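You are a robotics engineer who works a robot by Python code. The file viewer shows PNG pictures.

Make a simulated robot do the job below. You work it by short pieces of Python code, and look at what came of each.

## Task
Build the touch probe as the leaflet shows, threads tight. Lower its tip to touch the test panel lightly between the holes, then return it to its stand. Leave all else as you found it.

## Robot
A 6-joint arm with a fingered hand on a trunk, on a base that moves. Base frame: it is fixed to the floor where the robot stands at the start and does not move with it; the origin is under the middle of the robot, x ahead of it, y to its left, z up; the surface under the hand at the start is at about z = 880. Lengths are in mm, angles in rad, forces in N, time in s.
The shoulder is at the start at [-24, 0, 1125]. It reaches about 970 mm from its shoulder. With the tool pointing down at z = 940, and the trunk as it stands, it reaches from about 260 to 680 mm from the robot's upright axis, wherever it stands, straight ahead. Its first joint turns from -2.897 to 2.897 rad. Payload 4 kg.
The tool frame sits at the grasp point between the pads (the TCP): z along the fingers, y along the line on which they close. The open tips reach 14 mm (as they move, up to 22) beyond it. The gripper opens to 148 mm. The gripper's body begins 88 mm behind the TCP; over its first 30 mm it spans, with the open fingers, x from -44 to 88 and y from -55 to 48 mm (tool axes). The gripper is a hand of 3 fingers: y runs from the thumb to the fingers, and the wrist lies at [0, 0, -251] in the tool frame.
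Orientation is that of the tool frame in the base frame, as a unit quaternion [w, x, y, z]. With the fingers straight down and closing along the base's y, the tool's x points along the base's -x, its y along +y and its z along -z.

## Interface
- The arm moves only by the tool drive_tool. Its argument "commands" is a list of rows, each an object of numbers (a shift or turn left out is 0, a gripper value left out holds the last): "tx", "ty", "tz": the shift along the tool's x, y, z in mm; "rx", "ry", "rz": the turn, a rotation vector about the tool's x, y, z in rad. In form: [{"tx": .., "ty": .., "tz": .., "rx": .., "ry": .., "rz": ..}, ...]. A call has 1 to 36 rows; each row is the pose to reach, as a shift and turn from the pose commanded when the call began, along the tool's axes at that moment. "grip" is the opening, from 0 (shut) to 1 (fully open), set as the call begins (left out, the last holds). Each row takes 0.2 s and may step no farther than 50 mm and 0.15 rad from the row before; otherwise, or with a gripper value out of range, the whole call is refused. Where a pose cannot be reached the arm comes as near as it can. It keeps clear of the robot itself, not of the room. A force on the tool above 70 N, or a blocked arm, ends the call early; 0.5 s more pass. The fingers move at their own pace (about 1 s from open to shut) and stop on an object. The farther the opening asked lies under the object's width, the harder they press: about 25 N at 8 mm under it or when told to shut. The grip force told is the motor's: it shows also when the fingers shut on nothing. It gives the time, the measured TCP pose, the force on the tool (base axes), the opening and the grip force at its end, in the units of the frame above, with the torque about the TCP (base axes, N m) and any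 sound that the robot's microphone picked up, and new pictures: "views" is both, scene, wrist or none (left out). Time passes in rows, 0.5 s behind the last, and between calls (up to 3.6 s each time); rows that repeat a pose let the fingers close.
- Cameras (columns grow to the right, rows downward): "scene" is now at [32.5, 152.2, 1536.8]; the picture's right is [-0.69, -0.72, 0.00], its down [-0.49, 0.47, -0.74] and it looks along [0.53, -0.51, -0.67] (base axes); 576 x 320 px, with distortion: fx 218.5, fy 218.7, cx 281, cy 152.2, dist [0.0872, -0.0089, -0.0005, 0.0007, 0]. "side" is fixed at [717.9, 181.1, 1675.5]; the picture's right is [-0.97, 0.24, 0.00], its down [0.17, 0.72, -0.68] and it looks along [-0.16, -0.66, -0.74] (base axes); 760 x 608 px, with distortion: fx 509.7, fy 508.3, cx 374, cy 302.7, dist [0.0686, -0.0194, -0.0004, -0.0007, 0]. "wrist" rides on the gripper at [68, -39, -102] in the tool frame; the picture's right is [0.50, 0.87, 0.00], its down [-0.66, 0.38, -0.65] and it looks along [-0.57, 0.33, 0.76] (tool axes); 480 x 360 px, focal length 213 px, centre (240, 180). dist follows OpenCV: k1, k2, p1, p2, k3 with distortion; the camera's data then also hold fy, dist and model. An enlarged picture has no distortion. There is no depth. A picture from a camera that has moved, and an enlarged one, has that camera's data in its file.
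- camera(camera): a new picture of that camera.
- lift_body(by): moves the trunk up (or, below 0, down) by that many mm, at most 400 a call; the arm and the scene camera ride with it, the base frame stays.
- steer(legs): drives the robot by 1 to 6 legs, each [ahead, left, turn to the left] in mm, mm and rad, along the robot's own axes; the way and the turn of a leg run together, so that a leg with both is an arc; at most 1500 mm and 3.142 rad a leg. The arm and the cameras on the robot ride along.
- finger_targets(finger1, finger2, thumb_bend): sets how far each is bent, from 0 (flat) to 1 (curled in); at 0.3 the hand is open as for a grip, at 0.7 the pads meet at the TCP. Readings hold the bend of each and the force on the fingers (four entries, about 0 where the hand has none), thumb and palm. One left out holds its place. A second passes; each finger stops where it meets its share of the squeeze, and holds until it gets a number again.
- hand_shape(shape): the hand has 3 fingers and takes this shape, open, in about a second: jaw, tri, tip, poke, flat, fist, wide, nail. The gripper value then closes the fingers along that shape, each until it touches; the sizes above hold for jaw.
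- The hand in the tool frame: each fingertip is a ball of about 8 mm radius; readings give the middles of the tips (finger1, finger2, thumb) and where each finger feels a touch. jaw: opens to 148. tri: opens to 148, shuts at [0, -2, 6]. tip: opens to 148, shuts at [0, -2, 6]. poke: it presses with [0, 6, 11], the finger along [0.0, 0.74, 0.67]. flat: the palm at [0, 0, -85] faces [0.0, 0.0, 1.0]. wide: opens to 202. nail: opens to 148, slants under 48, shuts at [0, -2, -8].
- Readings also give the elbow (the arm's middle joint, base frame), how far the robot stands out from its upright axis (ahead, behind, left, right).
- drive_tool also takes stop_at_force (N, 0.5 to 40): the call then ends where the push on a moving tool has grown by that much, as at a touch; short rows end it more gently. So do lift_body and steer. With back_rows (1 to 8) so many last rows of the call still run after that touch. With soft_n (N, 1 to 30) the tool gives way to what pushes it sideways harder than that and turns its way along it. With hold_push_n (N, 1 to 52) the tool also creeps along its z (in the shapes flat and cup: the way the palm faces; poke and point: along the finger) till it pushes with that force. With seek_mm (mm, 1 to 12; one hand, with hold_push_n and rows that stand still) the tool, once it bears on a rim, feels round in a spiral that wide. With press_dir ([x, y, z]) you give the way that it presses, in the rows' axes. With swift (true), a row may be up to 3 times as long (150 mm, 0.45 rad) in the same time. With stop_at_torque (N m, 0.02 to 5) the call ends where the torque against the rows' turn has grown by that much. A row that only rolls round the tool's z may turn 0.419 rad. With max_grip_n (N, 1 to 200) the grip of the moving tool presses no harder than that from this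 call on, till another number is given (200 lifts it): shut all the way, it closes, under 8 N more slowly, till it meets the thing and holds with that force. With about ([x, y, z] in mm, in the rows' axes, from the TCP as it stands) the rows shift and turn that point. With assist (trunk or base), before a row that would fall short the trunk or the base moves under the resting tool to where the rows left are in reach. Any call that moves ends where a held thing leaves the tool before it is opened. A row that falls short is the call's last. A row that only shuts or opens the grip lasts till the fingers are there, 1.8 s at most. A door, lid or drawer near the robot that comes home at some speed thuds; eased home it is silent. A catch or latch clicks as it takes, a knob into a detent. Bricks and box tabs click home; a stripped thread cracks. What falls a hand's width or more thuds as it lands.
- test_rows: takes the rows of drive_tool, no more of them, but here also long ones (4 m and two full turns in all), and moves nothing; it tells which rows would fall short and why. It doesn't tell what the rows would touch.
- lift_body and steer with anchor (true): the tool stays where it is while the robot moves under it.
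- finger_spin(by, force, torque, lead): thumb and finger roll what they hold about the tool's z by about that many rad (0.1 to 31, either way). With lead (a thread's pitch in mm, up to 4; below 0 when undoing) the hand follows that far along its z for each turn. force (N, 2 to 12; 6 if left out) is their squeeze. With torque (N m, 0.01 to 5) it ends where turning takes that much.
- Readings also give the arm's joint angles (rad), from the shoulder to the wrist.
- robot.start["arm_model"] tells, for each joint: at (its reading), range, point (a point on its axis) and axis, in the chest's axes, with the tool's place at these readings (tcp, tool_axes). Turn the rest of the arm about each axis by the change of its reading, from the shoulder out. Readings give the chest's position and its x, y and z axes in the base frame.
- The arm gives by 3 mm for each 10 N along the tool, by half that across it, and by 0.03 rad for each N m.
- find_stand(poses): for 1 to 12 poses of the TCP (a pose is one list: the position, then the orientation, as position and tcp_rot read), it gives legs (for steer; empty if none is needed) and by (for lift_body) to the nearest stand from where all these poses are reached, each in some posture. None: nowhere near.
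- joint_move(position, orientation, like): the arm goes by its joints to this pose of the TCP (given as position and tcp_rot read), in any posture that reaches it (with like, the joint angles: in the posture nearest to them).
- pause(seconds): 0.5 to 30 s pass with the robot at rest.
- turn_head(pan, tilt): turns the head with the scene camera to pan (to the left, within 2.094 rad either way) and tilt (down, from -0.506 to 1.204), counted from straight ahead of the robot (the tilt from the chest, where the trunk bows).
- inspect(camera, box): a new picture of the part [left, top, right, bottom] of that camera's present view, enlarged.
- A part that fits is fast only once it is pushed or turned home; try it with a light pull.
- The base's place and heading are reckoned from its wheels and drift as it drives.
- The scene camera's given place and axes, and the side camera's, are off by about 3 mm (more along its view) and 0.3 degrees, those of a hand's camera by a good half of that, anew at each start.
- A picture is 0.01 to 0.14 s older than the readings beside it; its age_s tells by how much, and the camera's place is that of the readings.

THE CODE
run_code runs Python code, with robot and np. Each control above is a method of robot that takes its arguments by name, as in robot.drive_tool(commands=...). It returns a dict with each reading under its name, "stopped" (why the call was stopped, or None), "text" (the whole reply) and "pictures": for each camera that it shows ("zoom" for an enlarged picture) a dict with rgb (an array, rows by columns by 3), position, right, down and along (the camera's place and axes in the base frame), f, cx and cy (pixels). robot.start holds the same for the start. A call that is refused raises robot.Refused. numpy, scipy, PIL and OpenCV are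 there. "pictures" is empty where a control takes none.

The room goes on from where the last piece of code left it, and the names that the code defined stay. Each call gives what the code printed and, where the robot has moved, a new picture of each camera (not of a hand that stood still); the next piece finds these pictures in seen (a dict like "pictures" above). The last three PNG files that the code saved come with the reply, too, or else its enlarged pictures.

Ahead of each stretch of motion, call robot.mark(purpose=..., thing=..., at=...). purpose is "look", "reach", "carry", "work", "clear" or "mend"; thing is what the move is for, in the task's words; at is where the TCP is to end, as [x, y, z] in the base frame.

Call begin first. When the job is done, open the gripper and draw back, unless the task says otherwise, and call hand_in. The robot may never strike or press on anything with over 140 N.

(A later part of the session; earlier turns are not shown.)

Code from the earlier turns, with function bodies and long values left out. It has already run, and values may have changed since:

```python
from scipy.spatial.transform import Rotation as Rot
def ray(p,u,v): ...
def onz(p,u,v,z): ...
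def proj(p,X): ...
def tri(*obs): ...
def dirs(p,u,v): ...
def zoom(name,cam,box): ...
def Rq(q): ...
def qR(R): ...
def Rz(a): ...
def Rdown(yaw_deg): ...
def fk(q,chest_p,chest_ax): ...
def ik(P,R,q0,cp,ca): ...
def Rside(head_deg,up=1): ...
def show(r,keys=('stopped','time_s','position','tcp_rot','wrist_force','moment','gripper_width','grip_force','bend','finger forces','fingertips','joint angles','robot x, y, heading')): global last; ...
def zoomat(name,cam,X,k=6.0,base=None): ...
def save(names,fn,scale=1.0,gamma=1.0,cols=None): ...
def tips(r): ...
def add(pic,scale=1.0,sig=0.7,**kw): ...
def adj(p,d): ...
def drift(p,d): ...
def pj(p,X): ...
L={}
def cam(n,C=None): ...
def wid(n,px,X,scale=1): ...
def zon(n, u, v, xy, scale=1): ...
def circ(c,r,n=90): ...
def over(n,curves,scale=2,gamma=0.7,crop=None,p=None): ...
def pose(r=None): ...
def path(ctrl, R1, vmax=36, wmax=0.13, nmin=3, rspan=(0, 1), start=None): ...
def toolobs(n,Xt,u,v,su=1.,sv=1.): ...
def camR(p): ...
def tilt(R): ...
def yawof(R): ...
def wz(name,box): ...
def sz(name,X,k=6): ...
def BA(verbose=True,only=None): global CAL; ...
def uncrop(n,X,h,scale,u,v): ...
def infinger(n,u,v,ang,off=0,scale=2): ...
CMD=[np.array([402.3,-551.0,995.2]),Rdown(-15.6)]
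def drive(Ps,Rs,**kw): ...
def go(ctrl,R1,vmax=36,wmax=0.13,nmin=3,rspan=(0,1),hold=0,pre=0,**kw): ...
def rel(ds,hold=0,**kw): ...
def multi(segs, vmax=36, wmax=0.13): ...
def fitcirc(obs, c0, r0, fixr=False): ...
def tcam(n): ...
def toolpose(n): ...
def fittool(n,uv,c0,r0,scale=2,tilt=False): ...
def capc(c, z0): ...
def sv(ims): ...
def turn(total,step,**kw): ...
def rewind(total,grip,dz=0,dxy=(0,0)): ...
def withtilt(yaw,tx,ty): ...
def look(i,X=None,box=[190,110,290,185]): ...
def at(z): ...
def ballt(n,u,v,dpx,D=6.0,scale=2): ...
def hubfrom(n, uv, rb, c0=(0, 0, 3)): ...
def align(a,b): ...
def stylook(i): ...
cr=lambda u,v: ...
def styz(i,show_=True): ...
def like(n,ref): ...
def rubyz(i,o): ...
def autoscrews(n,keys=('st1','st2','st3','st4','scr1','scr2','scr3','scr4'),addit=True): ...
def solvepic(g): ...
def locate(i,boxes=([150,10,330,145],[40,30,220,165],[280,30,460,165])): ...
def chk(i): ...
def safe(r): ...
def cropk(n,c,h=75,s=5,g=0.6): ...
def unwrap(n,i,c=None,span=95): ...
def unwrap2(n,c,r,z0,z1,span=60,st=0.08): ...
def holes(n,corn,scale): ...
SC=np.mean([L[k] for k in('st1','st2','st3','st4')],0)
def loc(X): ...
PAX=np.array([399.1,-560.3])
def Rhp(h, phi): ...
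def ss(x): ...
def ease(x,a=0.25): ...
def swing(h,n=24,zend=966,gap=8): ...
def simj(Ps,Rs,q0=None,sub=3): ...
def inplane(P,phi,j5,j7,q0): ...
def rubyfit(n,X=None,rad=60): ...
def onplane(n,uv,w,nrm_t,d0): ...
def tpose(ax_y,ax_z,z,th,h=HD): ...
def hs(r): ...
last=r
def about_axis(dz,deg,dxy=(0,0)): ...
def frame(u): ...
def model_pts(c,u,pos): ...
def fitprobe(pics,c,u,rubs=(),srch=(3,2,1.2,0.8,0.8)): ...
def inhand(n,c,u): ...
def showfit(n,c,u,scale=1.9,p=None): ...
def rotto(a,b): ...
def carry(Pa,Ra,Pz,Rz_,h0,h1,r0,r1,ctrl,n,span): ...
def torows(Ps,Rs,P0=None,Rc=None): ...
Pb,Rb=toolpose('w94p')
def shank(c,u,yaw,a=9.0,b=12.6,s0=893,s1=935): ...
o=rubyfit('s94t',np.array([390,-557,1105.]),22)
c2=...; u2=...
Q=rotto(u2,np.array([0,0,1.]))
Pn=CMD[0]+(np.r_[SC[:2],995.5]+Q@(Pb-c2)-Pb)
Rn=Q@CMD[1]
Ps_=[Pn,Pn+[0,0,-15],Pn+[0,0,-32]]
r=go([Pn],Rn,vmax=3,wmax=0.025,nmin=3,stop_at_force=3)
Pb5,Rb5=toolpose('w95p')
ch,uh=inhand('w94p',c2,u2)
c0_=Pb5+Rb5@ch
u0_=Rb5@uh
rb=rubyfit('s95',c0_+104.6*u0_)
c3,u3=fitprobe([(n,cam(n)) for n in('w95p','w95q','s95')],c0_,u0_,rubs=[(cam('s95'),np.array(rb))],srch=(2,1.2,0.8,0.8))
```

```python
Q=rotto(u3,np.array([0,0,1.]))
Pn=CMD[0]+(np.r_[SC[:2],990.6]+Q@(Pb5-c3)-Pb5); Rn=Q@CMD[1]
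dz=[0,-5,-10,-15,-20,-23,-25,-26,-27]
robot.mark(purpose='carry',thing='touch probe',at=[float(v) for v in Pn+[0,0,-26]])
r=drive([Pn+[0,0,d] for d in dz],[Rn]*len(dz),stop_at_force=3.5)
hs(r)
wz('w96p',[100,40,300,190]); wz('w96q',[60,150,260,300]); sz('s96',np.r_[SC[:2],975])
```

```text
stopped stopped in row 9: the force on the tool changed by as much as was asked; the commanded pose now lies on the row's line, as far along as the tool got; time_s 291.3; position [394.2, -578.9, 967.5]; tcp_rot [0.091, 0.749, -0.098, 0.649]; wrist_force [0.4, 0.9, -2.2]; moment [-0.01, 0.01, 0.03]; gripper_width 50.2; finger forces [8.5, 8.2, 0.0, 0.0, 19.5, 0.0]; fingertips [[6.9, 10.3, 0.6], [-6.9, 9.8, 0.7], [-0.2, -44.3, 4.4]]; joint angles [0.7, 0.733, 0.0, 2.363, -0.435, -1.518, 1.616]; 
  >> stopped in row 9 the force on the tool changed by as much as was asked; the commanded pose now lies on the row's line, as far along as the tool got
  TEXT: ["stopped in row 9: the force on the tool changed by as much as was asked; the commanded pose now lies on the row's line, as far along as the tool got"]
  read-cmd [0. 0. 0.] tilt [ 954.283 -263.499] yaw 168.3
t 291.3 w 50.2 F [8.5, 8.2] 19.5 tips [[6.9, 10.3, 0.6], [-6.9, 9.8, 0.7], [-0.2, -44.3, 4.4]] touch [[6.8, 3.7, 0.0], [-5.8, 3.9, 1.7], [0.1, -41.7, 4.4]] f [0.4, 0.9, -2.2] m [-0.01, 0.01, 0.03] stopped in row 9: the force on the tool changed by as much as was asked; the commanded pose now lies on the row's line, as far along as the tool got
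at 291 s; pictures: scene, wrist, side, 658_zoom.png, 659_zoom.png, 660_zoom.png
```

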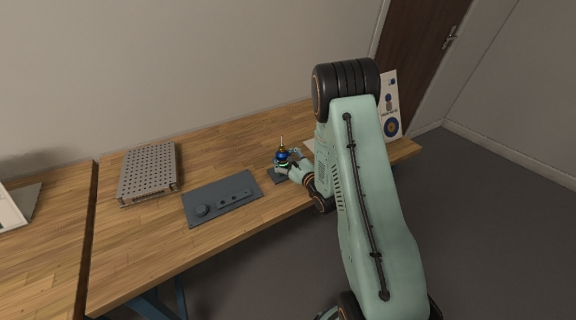

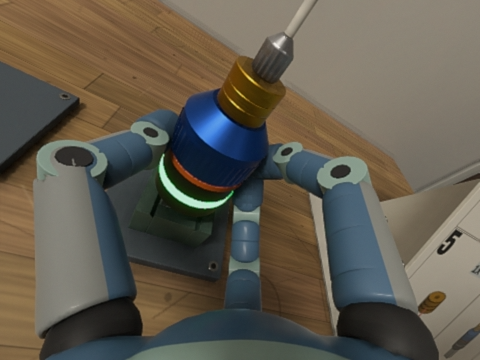

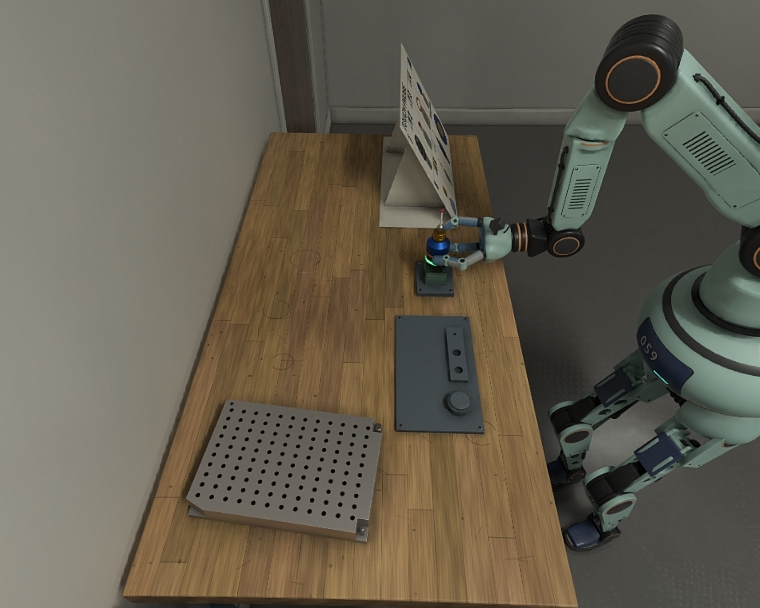

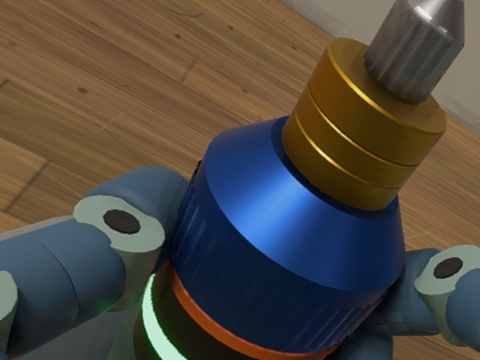

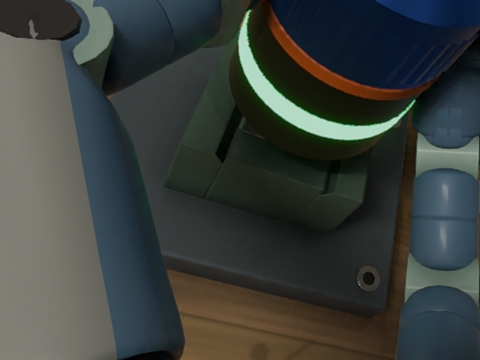

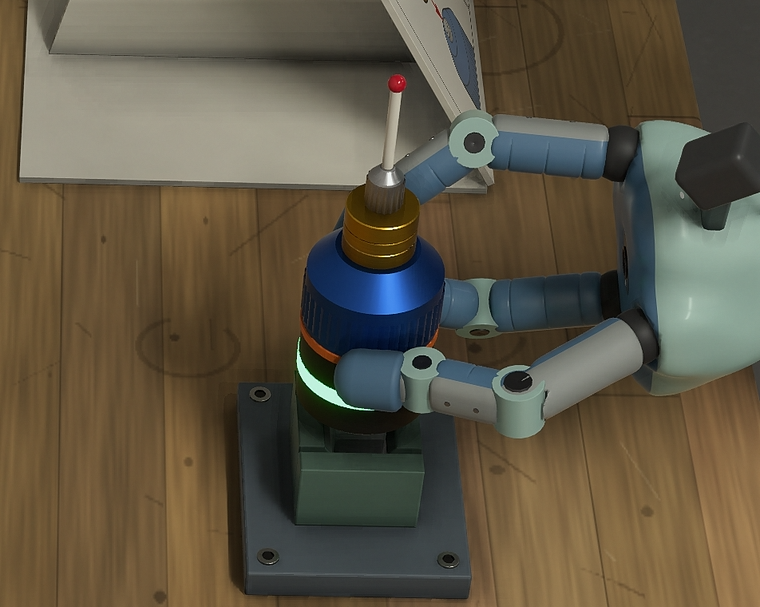

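```python
rb=rubyfit('s96',L['rub']); print(rb,pj(cam('s96'),L['rub']))
c4,u4=fitprobe([('s96',cam('s96'))],np.r_[SC[:2],965],[0,0,1.],rubs=[(cam('s96'),np.array(rb))],srch=(1.2,0.8)); print(c4,u4)
sv([over('s96',[model_pts(np.r_[SC[:2],965],np.array([0,0,1.]),cam('s96')['position'])[0]],1.5,0.6)])
P_,R_=CMD; zt=R_[:,2].copy(); zt[2]=0; zt/=np.linalg.norm(zt); yt=R_[:,1]
for b,h in((50,30),(60,60),(70,100),(80,150),(90,190)):
    t=robot.test_rows(commands=torows([P_-zt*b-yt*6+[0,0,h]],[R_],*CMD))['text']; print(b,h,t)
print(last['elbow'] if 'elbow' in last else list(last.keys()))
```

```text
(397.31817626953125, 83.68181610107422, 9.257658958435059) [400.096  84.279]
fit n 138 median 0.14
[ 400.16  -558.61   967.363] [ 0.005 -0.005  1.   ]
50 30 every row is in reach
fingertips at the last pose, as now bent (base frame): [[347.0, -570.0, 1003.0], [344.0, -569.0, 989.0], [365.0, -519.0, 995.0]]
60 60 would fall short: row 1 (row 1: joint 3 at its end (1 is at the shoulder); short by 9.0 mm and 0.0 rad; the last pose is in reach with the trunk moved by -150.0 mm; with assist the robot looks for a place from which the rows are in reach)
fingertips at the last pose, as now bent (base frame): [[337.0, -567.0, 1033.0], [334.0, -567.0, 1019.0], [355.0, -516.0, 1025.0]]
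70 100 would fall short: row 1 (row 1: joint 3 at its end (1 is at the shoulder); short by 34.0 mm and 0.0 rad; the last pose is in reach with the trunk moved by -150.0 mm; with assist the robot looks for a place from which the rows are in reach)
fingertips at the last pose, as now bent (base frame): [[328.0, -565.0, 1073.0], [325.0, -564.0, 1059.0], [345.0, -513.0, 1065.0]]
80 150 would fall short: row 1 (row 1: joint 3 at its end (1 is at the shoulder); short by 68.0 mm and 0.0 rad; the last pose is in reach with the trunk moved by -100.0 mm; with assist the robot looks for a place from which the rows are in reach)
fingertips at the last pose, as now bent (base frame): [[318.0, -562.0, 1123.0], [315.0, -561.0, 1109.0], [335.0, -511.0, 1115.0]]
90 190 would fall short: row 1 (row 1: joint 3 at its end (1 is at the shoulder); short by 100.0 mm and 0.0 rad; the last pose is in reach with the trunk moved by -100.0 mm; with assist the robot looks for a place from which the rows are in reach)
fingertips at the last pose, as now bent (base frame): [[308.0, -559.0, 1163.0], [305.0, -559.0, 1149.0], [326.0, -508.0, 1155.0]]
[156.8, -474.1, 1347.0]
at 291 s; pictures: scene, wrist, side, v146.png
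```

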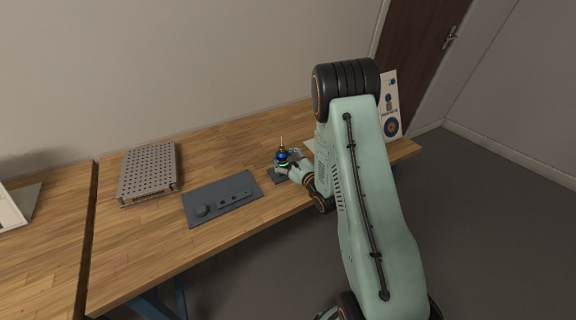

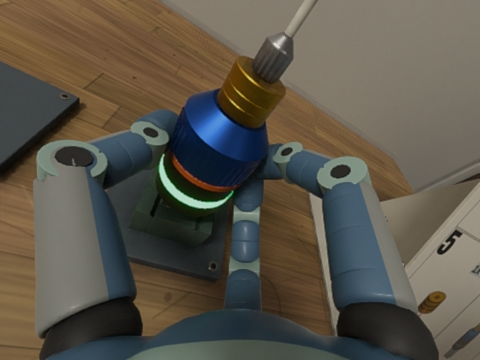

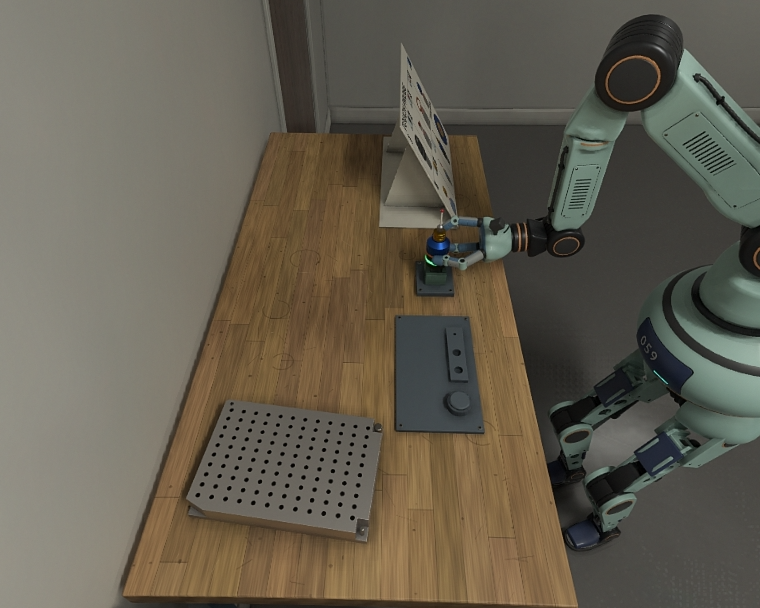

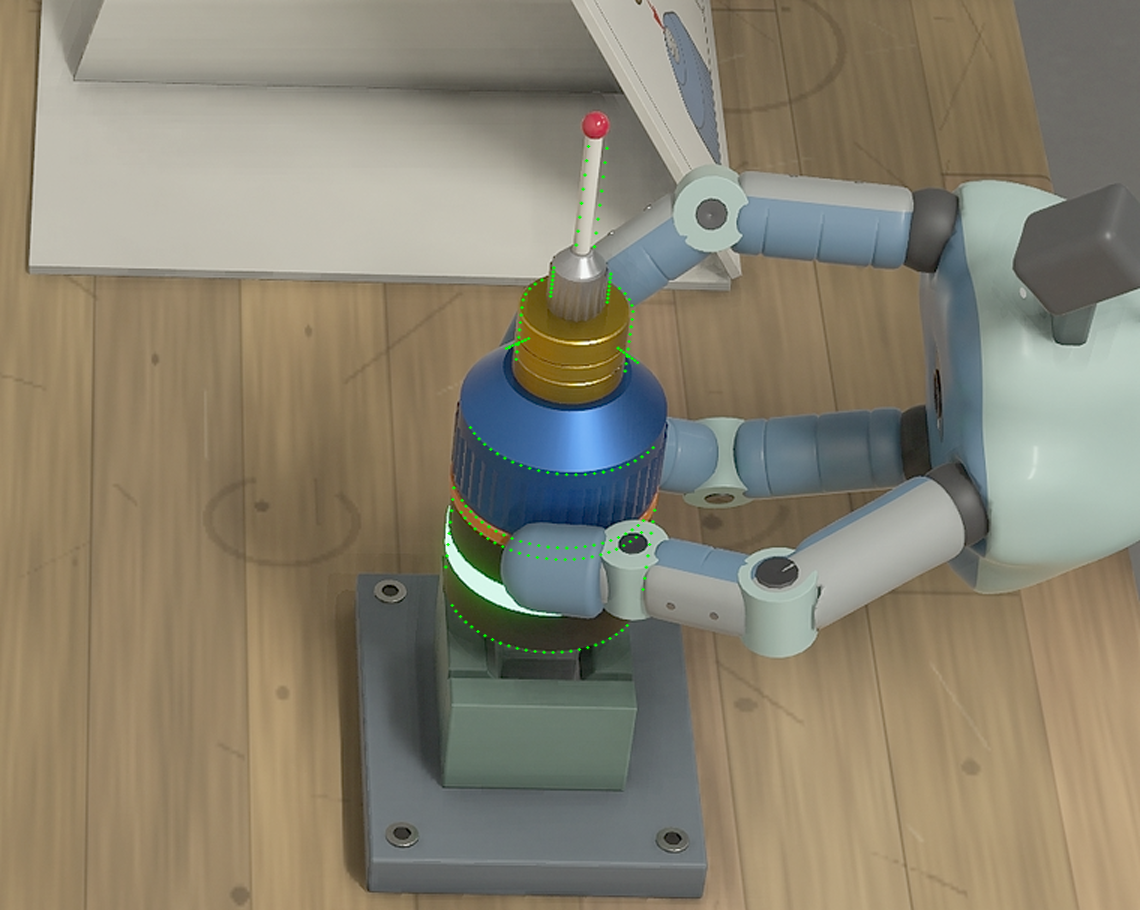

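```python
ax=np.cross([0,0,1.],zt)
for pit,b3 in((25,55),(35,70),(45,85)):
    R1=Rot.from_rotvec(ax*np.radians(pit)).as_matrix()@R_
    ctrl=[P_-zt*18-yt*6+[0,0,12],P_-zt*35-yt*8+[0,0,60],P_-zt*45-yt*8+[0,0,130],P_-zt*b3-yt*8+[0,0,200]]
    Ps_,Rs_=path(ctrl,R1,36,0.13,3,(0.1,1),start=CMD)
    print(pit,len(Ps_),R1[:,2],robot.test_rows(commands=torows(Ps_,Rs_,*CMD))['text'])
print(np.round(np.array(Ps_)-P_,1))
print({k:last[k] for k in last if k not in('pictures','text')})
```

```text
25 9 [ 0.807 -0.223 -0.546] every row is in reach
fingertips at the last pose, as now bent (base frame): [[345.0, -568.0, 1172.0], [337.0, -565.0, 1160.0], [359.0, -515.0, 1163.0]]
35 9 [ 0.704 -0.194 -0.683] would fall short: row 8, 9 (row 8: joint 6 at its end (1 is at the shoulder); short by 8.0 mm and 0.035 rad; another posture of the arm reaches the last pose; with assist the robot looks for a place from which the rows are in reach)
fingertips at the last pose, as now bent (base frame): [[332.0, -564.0, 1171.0], [322.0, -561.0, 1161.0], [344.0, -511.0, 1163.0]]
45 10 [ 0.579 -0.16  -0.8  ] would fall short: row 8, 9, 10 (row 8: joint 6 at its end (1 is at the shoulder); short by 22.0 mm and 0.087 rad; another posture of the arm reaches the last pose; with assist the robot looks for a place from which the rows are in reach)
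fingertips at the last pose, as now bent (base frame): [[318.0, -560.0, 1170.0], [306.0, -557.0, 1162.0], [329.0, -507.0, 1162.0]]
[[ -3.4   2.2   3.2]
 [-11.5   7.   15.7]
 [-21.2  11.8  39.4]
 [-30.7  15.7  69. ]
 [-39.6  18.8  98.9]
 [-49.1  21.7 128.5]
 [-59.9  24.8 157.8]
 [-70.4  27.7 181.5]
 [-77.4  29.7 195.4]
 [-79.8  30.3 199.9]]
{'stopped': "stopped in row 9: the force on the tool changed by as much as was asked; the commanded pose now lies on the row's line, as far along as the tool got", 'time_s': 291.3, 'position': [394.2, -578.9, 967.5], 'tcp_rot': [0.091, 0.749, -0.098, 0.649], 'wrist_force': [0.4, 0.9, -2.2], 'moment': [-0.01, 0.01, 0.03], 'gripper_width': 50.2, 'grip_force': 17.0, 'shape': 'jaw', 'bend': [0.7, 0.71, 0.5], 'finger forces': [8.5, 8.2, 0.0, 0.0, 19.5, 0.0], 'fingertips': [[6.9, 10.3, 0.6], [-6.9, 9.8, 0.7], [-0.2, -44.3, 4.4]], 'touch': [[6.8, 3.7, 0.0], [-5.8, 3.9, 1.7], [0.1, -41.7, 4.4]], 'joint angles': [0.7, 0.733, 0.0, 2.363, -0.435, -1.518, 1.616], 'elbow': [156.8, -474.1, 1347.0], "joints allow a turn about the tool's z of": [1.396, -4.538], 'trunk travel left (down, up)': [-275.0, 42.0], 'robot x, y, heading': [-59.9, -299.6, -0.007], 'stands out': [484.0, 278.0, 361.0, 312.0], 'chest position': [-113.1, -297.9, 1128.7], 'chest axes': [[0.9912, -0.0028, -0.1324], [0.0029, 1.0, 0.0], [0.1324, -0.0004, 0.9912]], 'head pan, tilt': [-0.766, 0.738], 'stopped in row 9': "the force on the tool changed by as much as was asked; the commanded pose now lies on the row's line, as far along as the tool got"}
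at 291 s; pictures: scene, wrist, side
```

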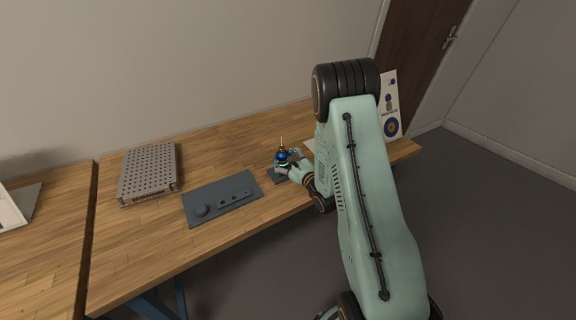

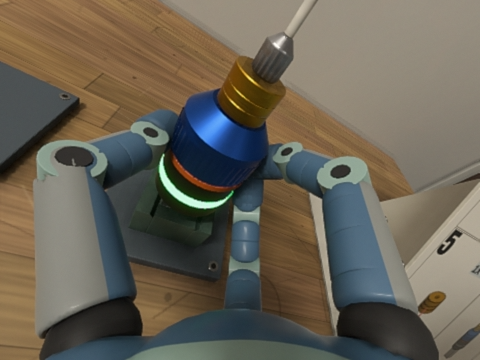

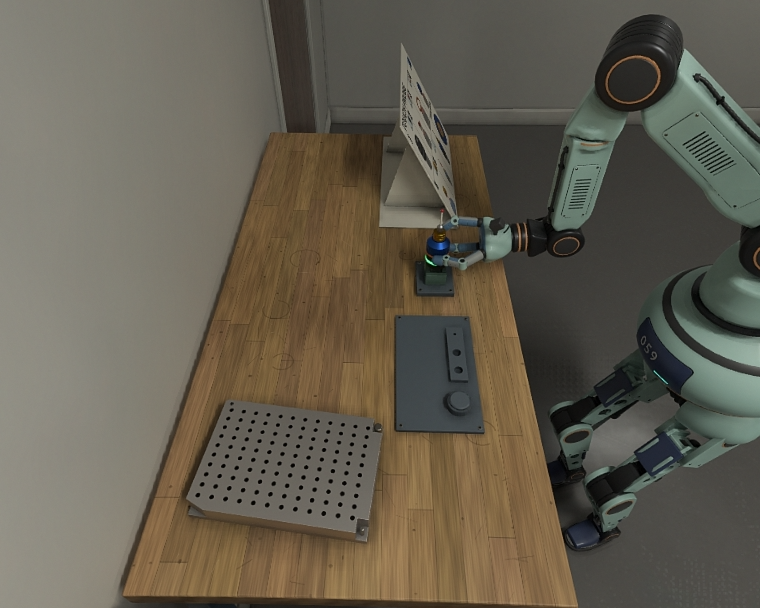

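```python
R1=Rot.from_rotvec(ax*np.radians(25)).as_matrix()@R_
ctrl=[P_-zt*18-yt*9+[0,0,12],P_-zt*35-yt*8+[0,0,60],P_-zt*45-yt*8+[0,0,130],P_-zt*55-yt*8+[0,0,200]]
robot.mark(purpose='clear',thing='touch probe',at=[float(v) for v in ctrl[-1]])
r=drive([CMD[0]],[CMD[1]],grip=0.63); hs(r)
if max(r['finger forces'])<1.0 and r['gripper_width']>85:
    r=go(ctrl,R1,vmax=32,rspan=(0.1,1)); hs(r)
sz('s97',np.r_[SC[:2],985])
```

```text
stopped None; time_s 292.6; position [394.2, -578.9, 967.5]; tcp_rot [0.092, 0.748, -0.099, 0.65]; wrist_force [0.1, -0.1, 0.5]; mean force [-0.18, 0.12, -0.65]; moment [-0.01, 0.02, 0.01]; gripper_width 93.6; finger forces [0.1, 0.0, 0.1, 0.0, 0.0, 0.0]; fingertips [[46.8, 27.2, 6.9], [-45.5, 26.6, 5.2], [0.1, -55.2, 6.2]]; joint angles [0.7, 0.733, 0.0, 2.363, -0.435, -1.518, 1.614]; 
  read-cmd [0. 0. 0.] tilt [ 953.927 -266.26 ] yaw 168.1
t 292.6 w 93.6 F [0.1, 0.0] 0.0 tips [[46.8, 27.2, 6.9], [-45.5, 26.6, 5.2], [0.1, -55.2, 6.2]] touch None f [-0.18, 0.12, -0.65] m [-0.01, 0.02, 0.01] None
stopped None; time_s 295.7; position [343.9, -556.9, 1166.4]; tcp_rot [0.067, 0.872, -0.116, 0.471]; wrist_force [-1.2, -0.2, 0.0]; moment [-0.01, -0.01, 0.03]; gripper_width 94.0; finger forces [0.0, 0.0, 0.0, 0.1, 0.0, 0.1]; fingertips [[46.8, 27.2, 6.9], [-47.3, 27.3, 4.0], [0.7, -55.4, 6.8]]; joint angles [0.785, -0.15, 0.0, 2.344, -1.356, -0.489, 2.679]; 
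  read-cmd [ 0.597 -0.353 -1.027] tilt [ 805.743 -226.082] yaw 165.3
t 295.7 w 94.0 F [0.0, 0.0] 0.0 tips [[46.8, 27.2, 6.9], [-47.3, 27.3, 4.0], [0.7, -55.4, 6.8]] touch None f [-1.2, -0.2, 0.0] m [-0.01, -0.01, 0.03] None
at 296 s; pictures: scene, wrist, side, 674_zoom.png
```

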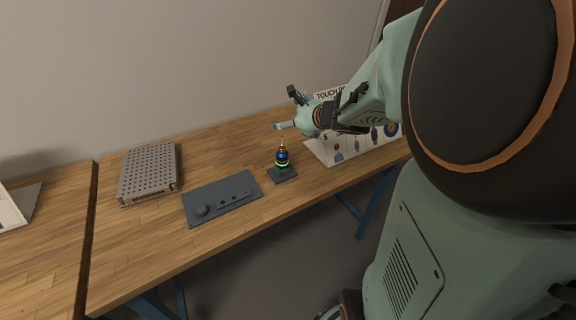

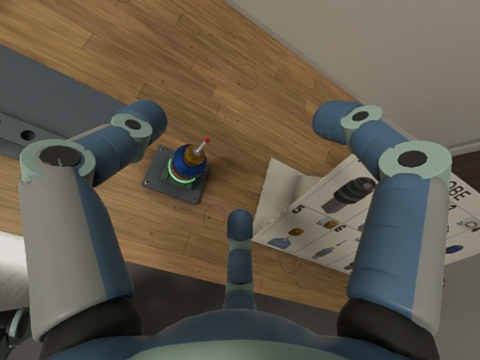

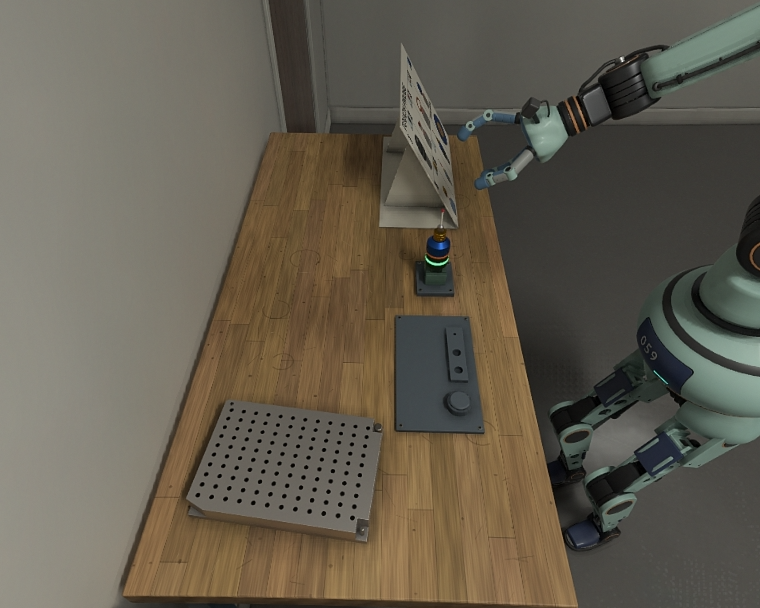

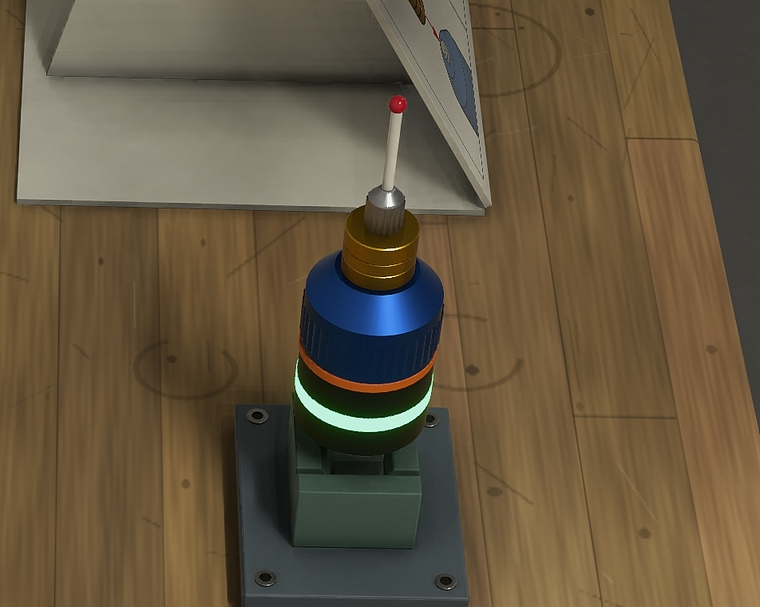

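```python
rb=rubyfit('s97',L['rub']); print(rb,pj(cam('s97'),L['rub']))
a=robot.start['pictures'].get('side'); b=robot.camera(camera='side')['pictures']['side']
ims=[over('s97',[model_pts(np.r_[SC[:2],965],np.array([0,0,1.]),cam('s97')['position'])[0]],1.2,0.6)]
sv(ims)
if a is not None:
    from PIL import Image
    Image.fromarray(np.hstack([a['rgb'],b['rgb']]).astype(np.uint8)).save('final_cmp.png')
```

```text
(397.8484802246094, 104.39393615722656, 9.198880195617676) [397.496 106.079]
at 296 s; pictures: v147.png, final_cmp.png
```

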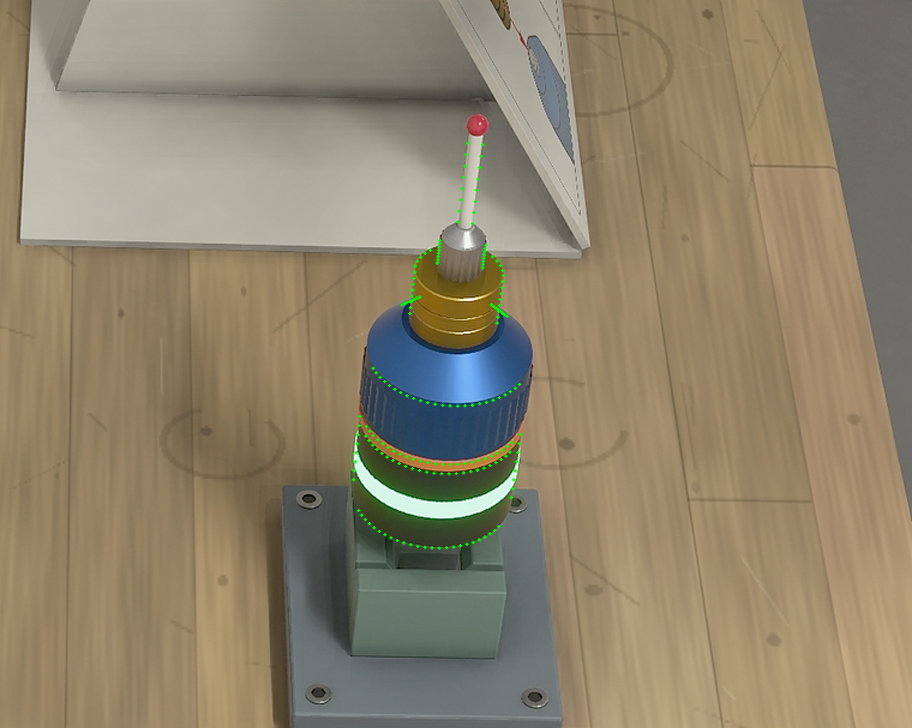

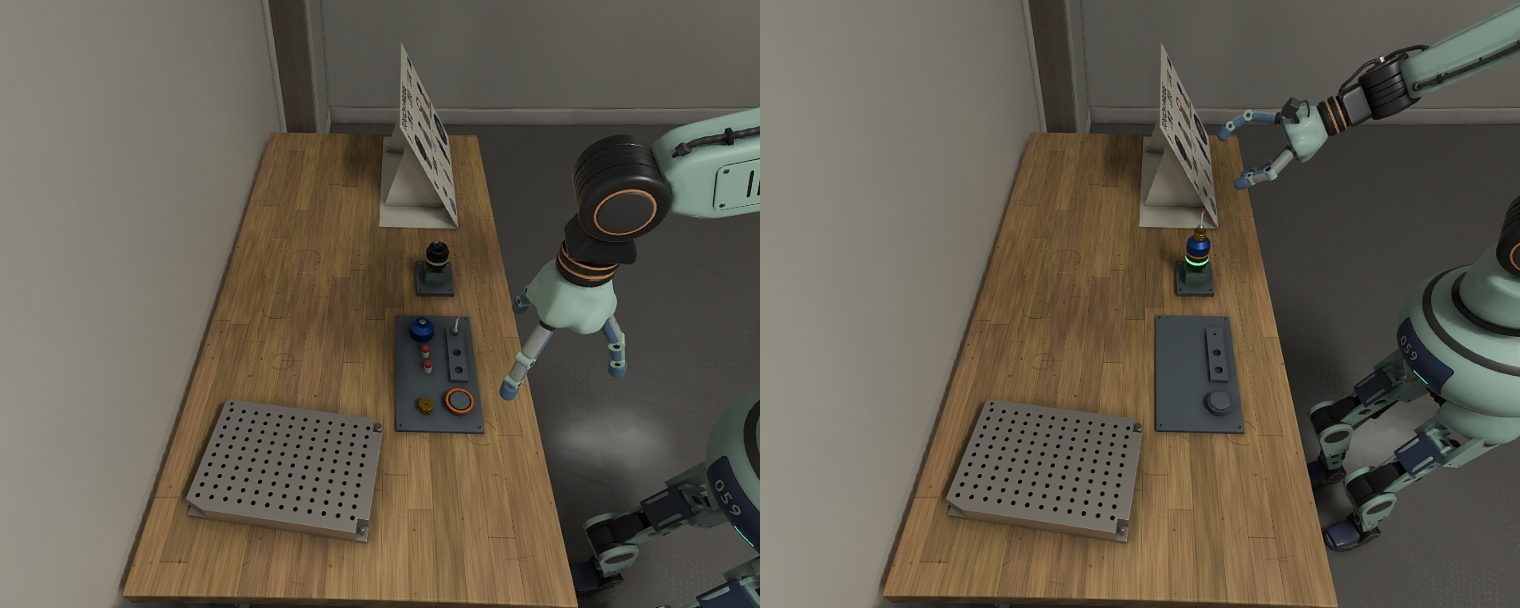

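Request:
hand_in()

```text
Handed in.
```

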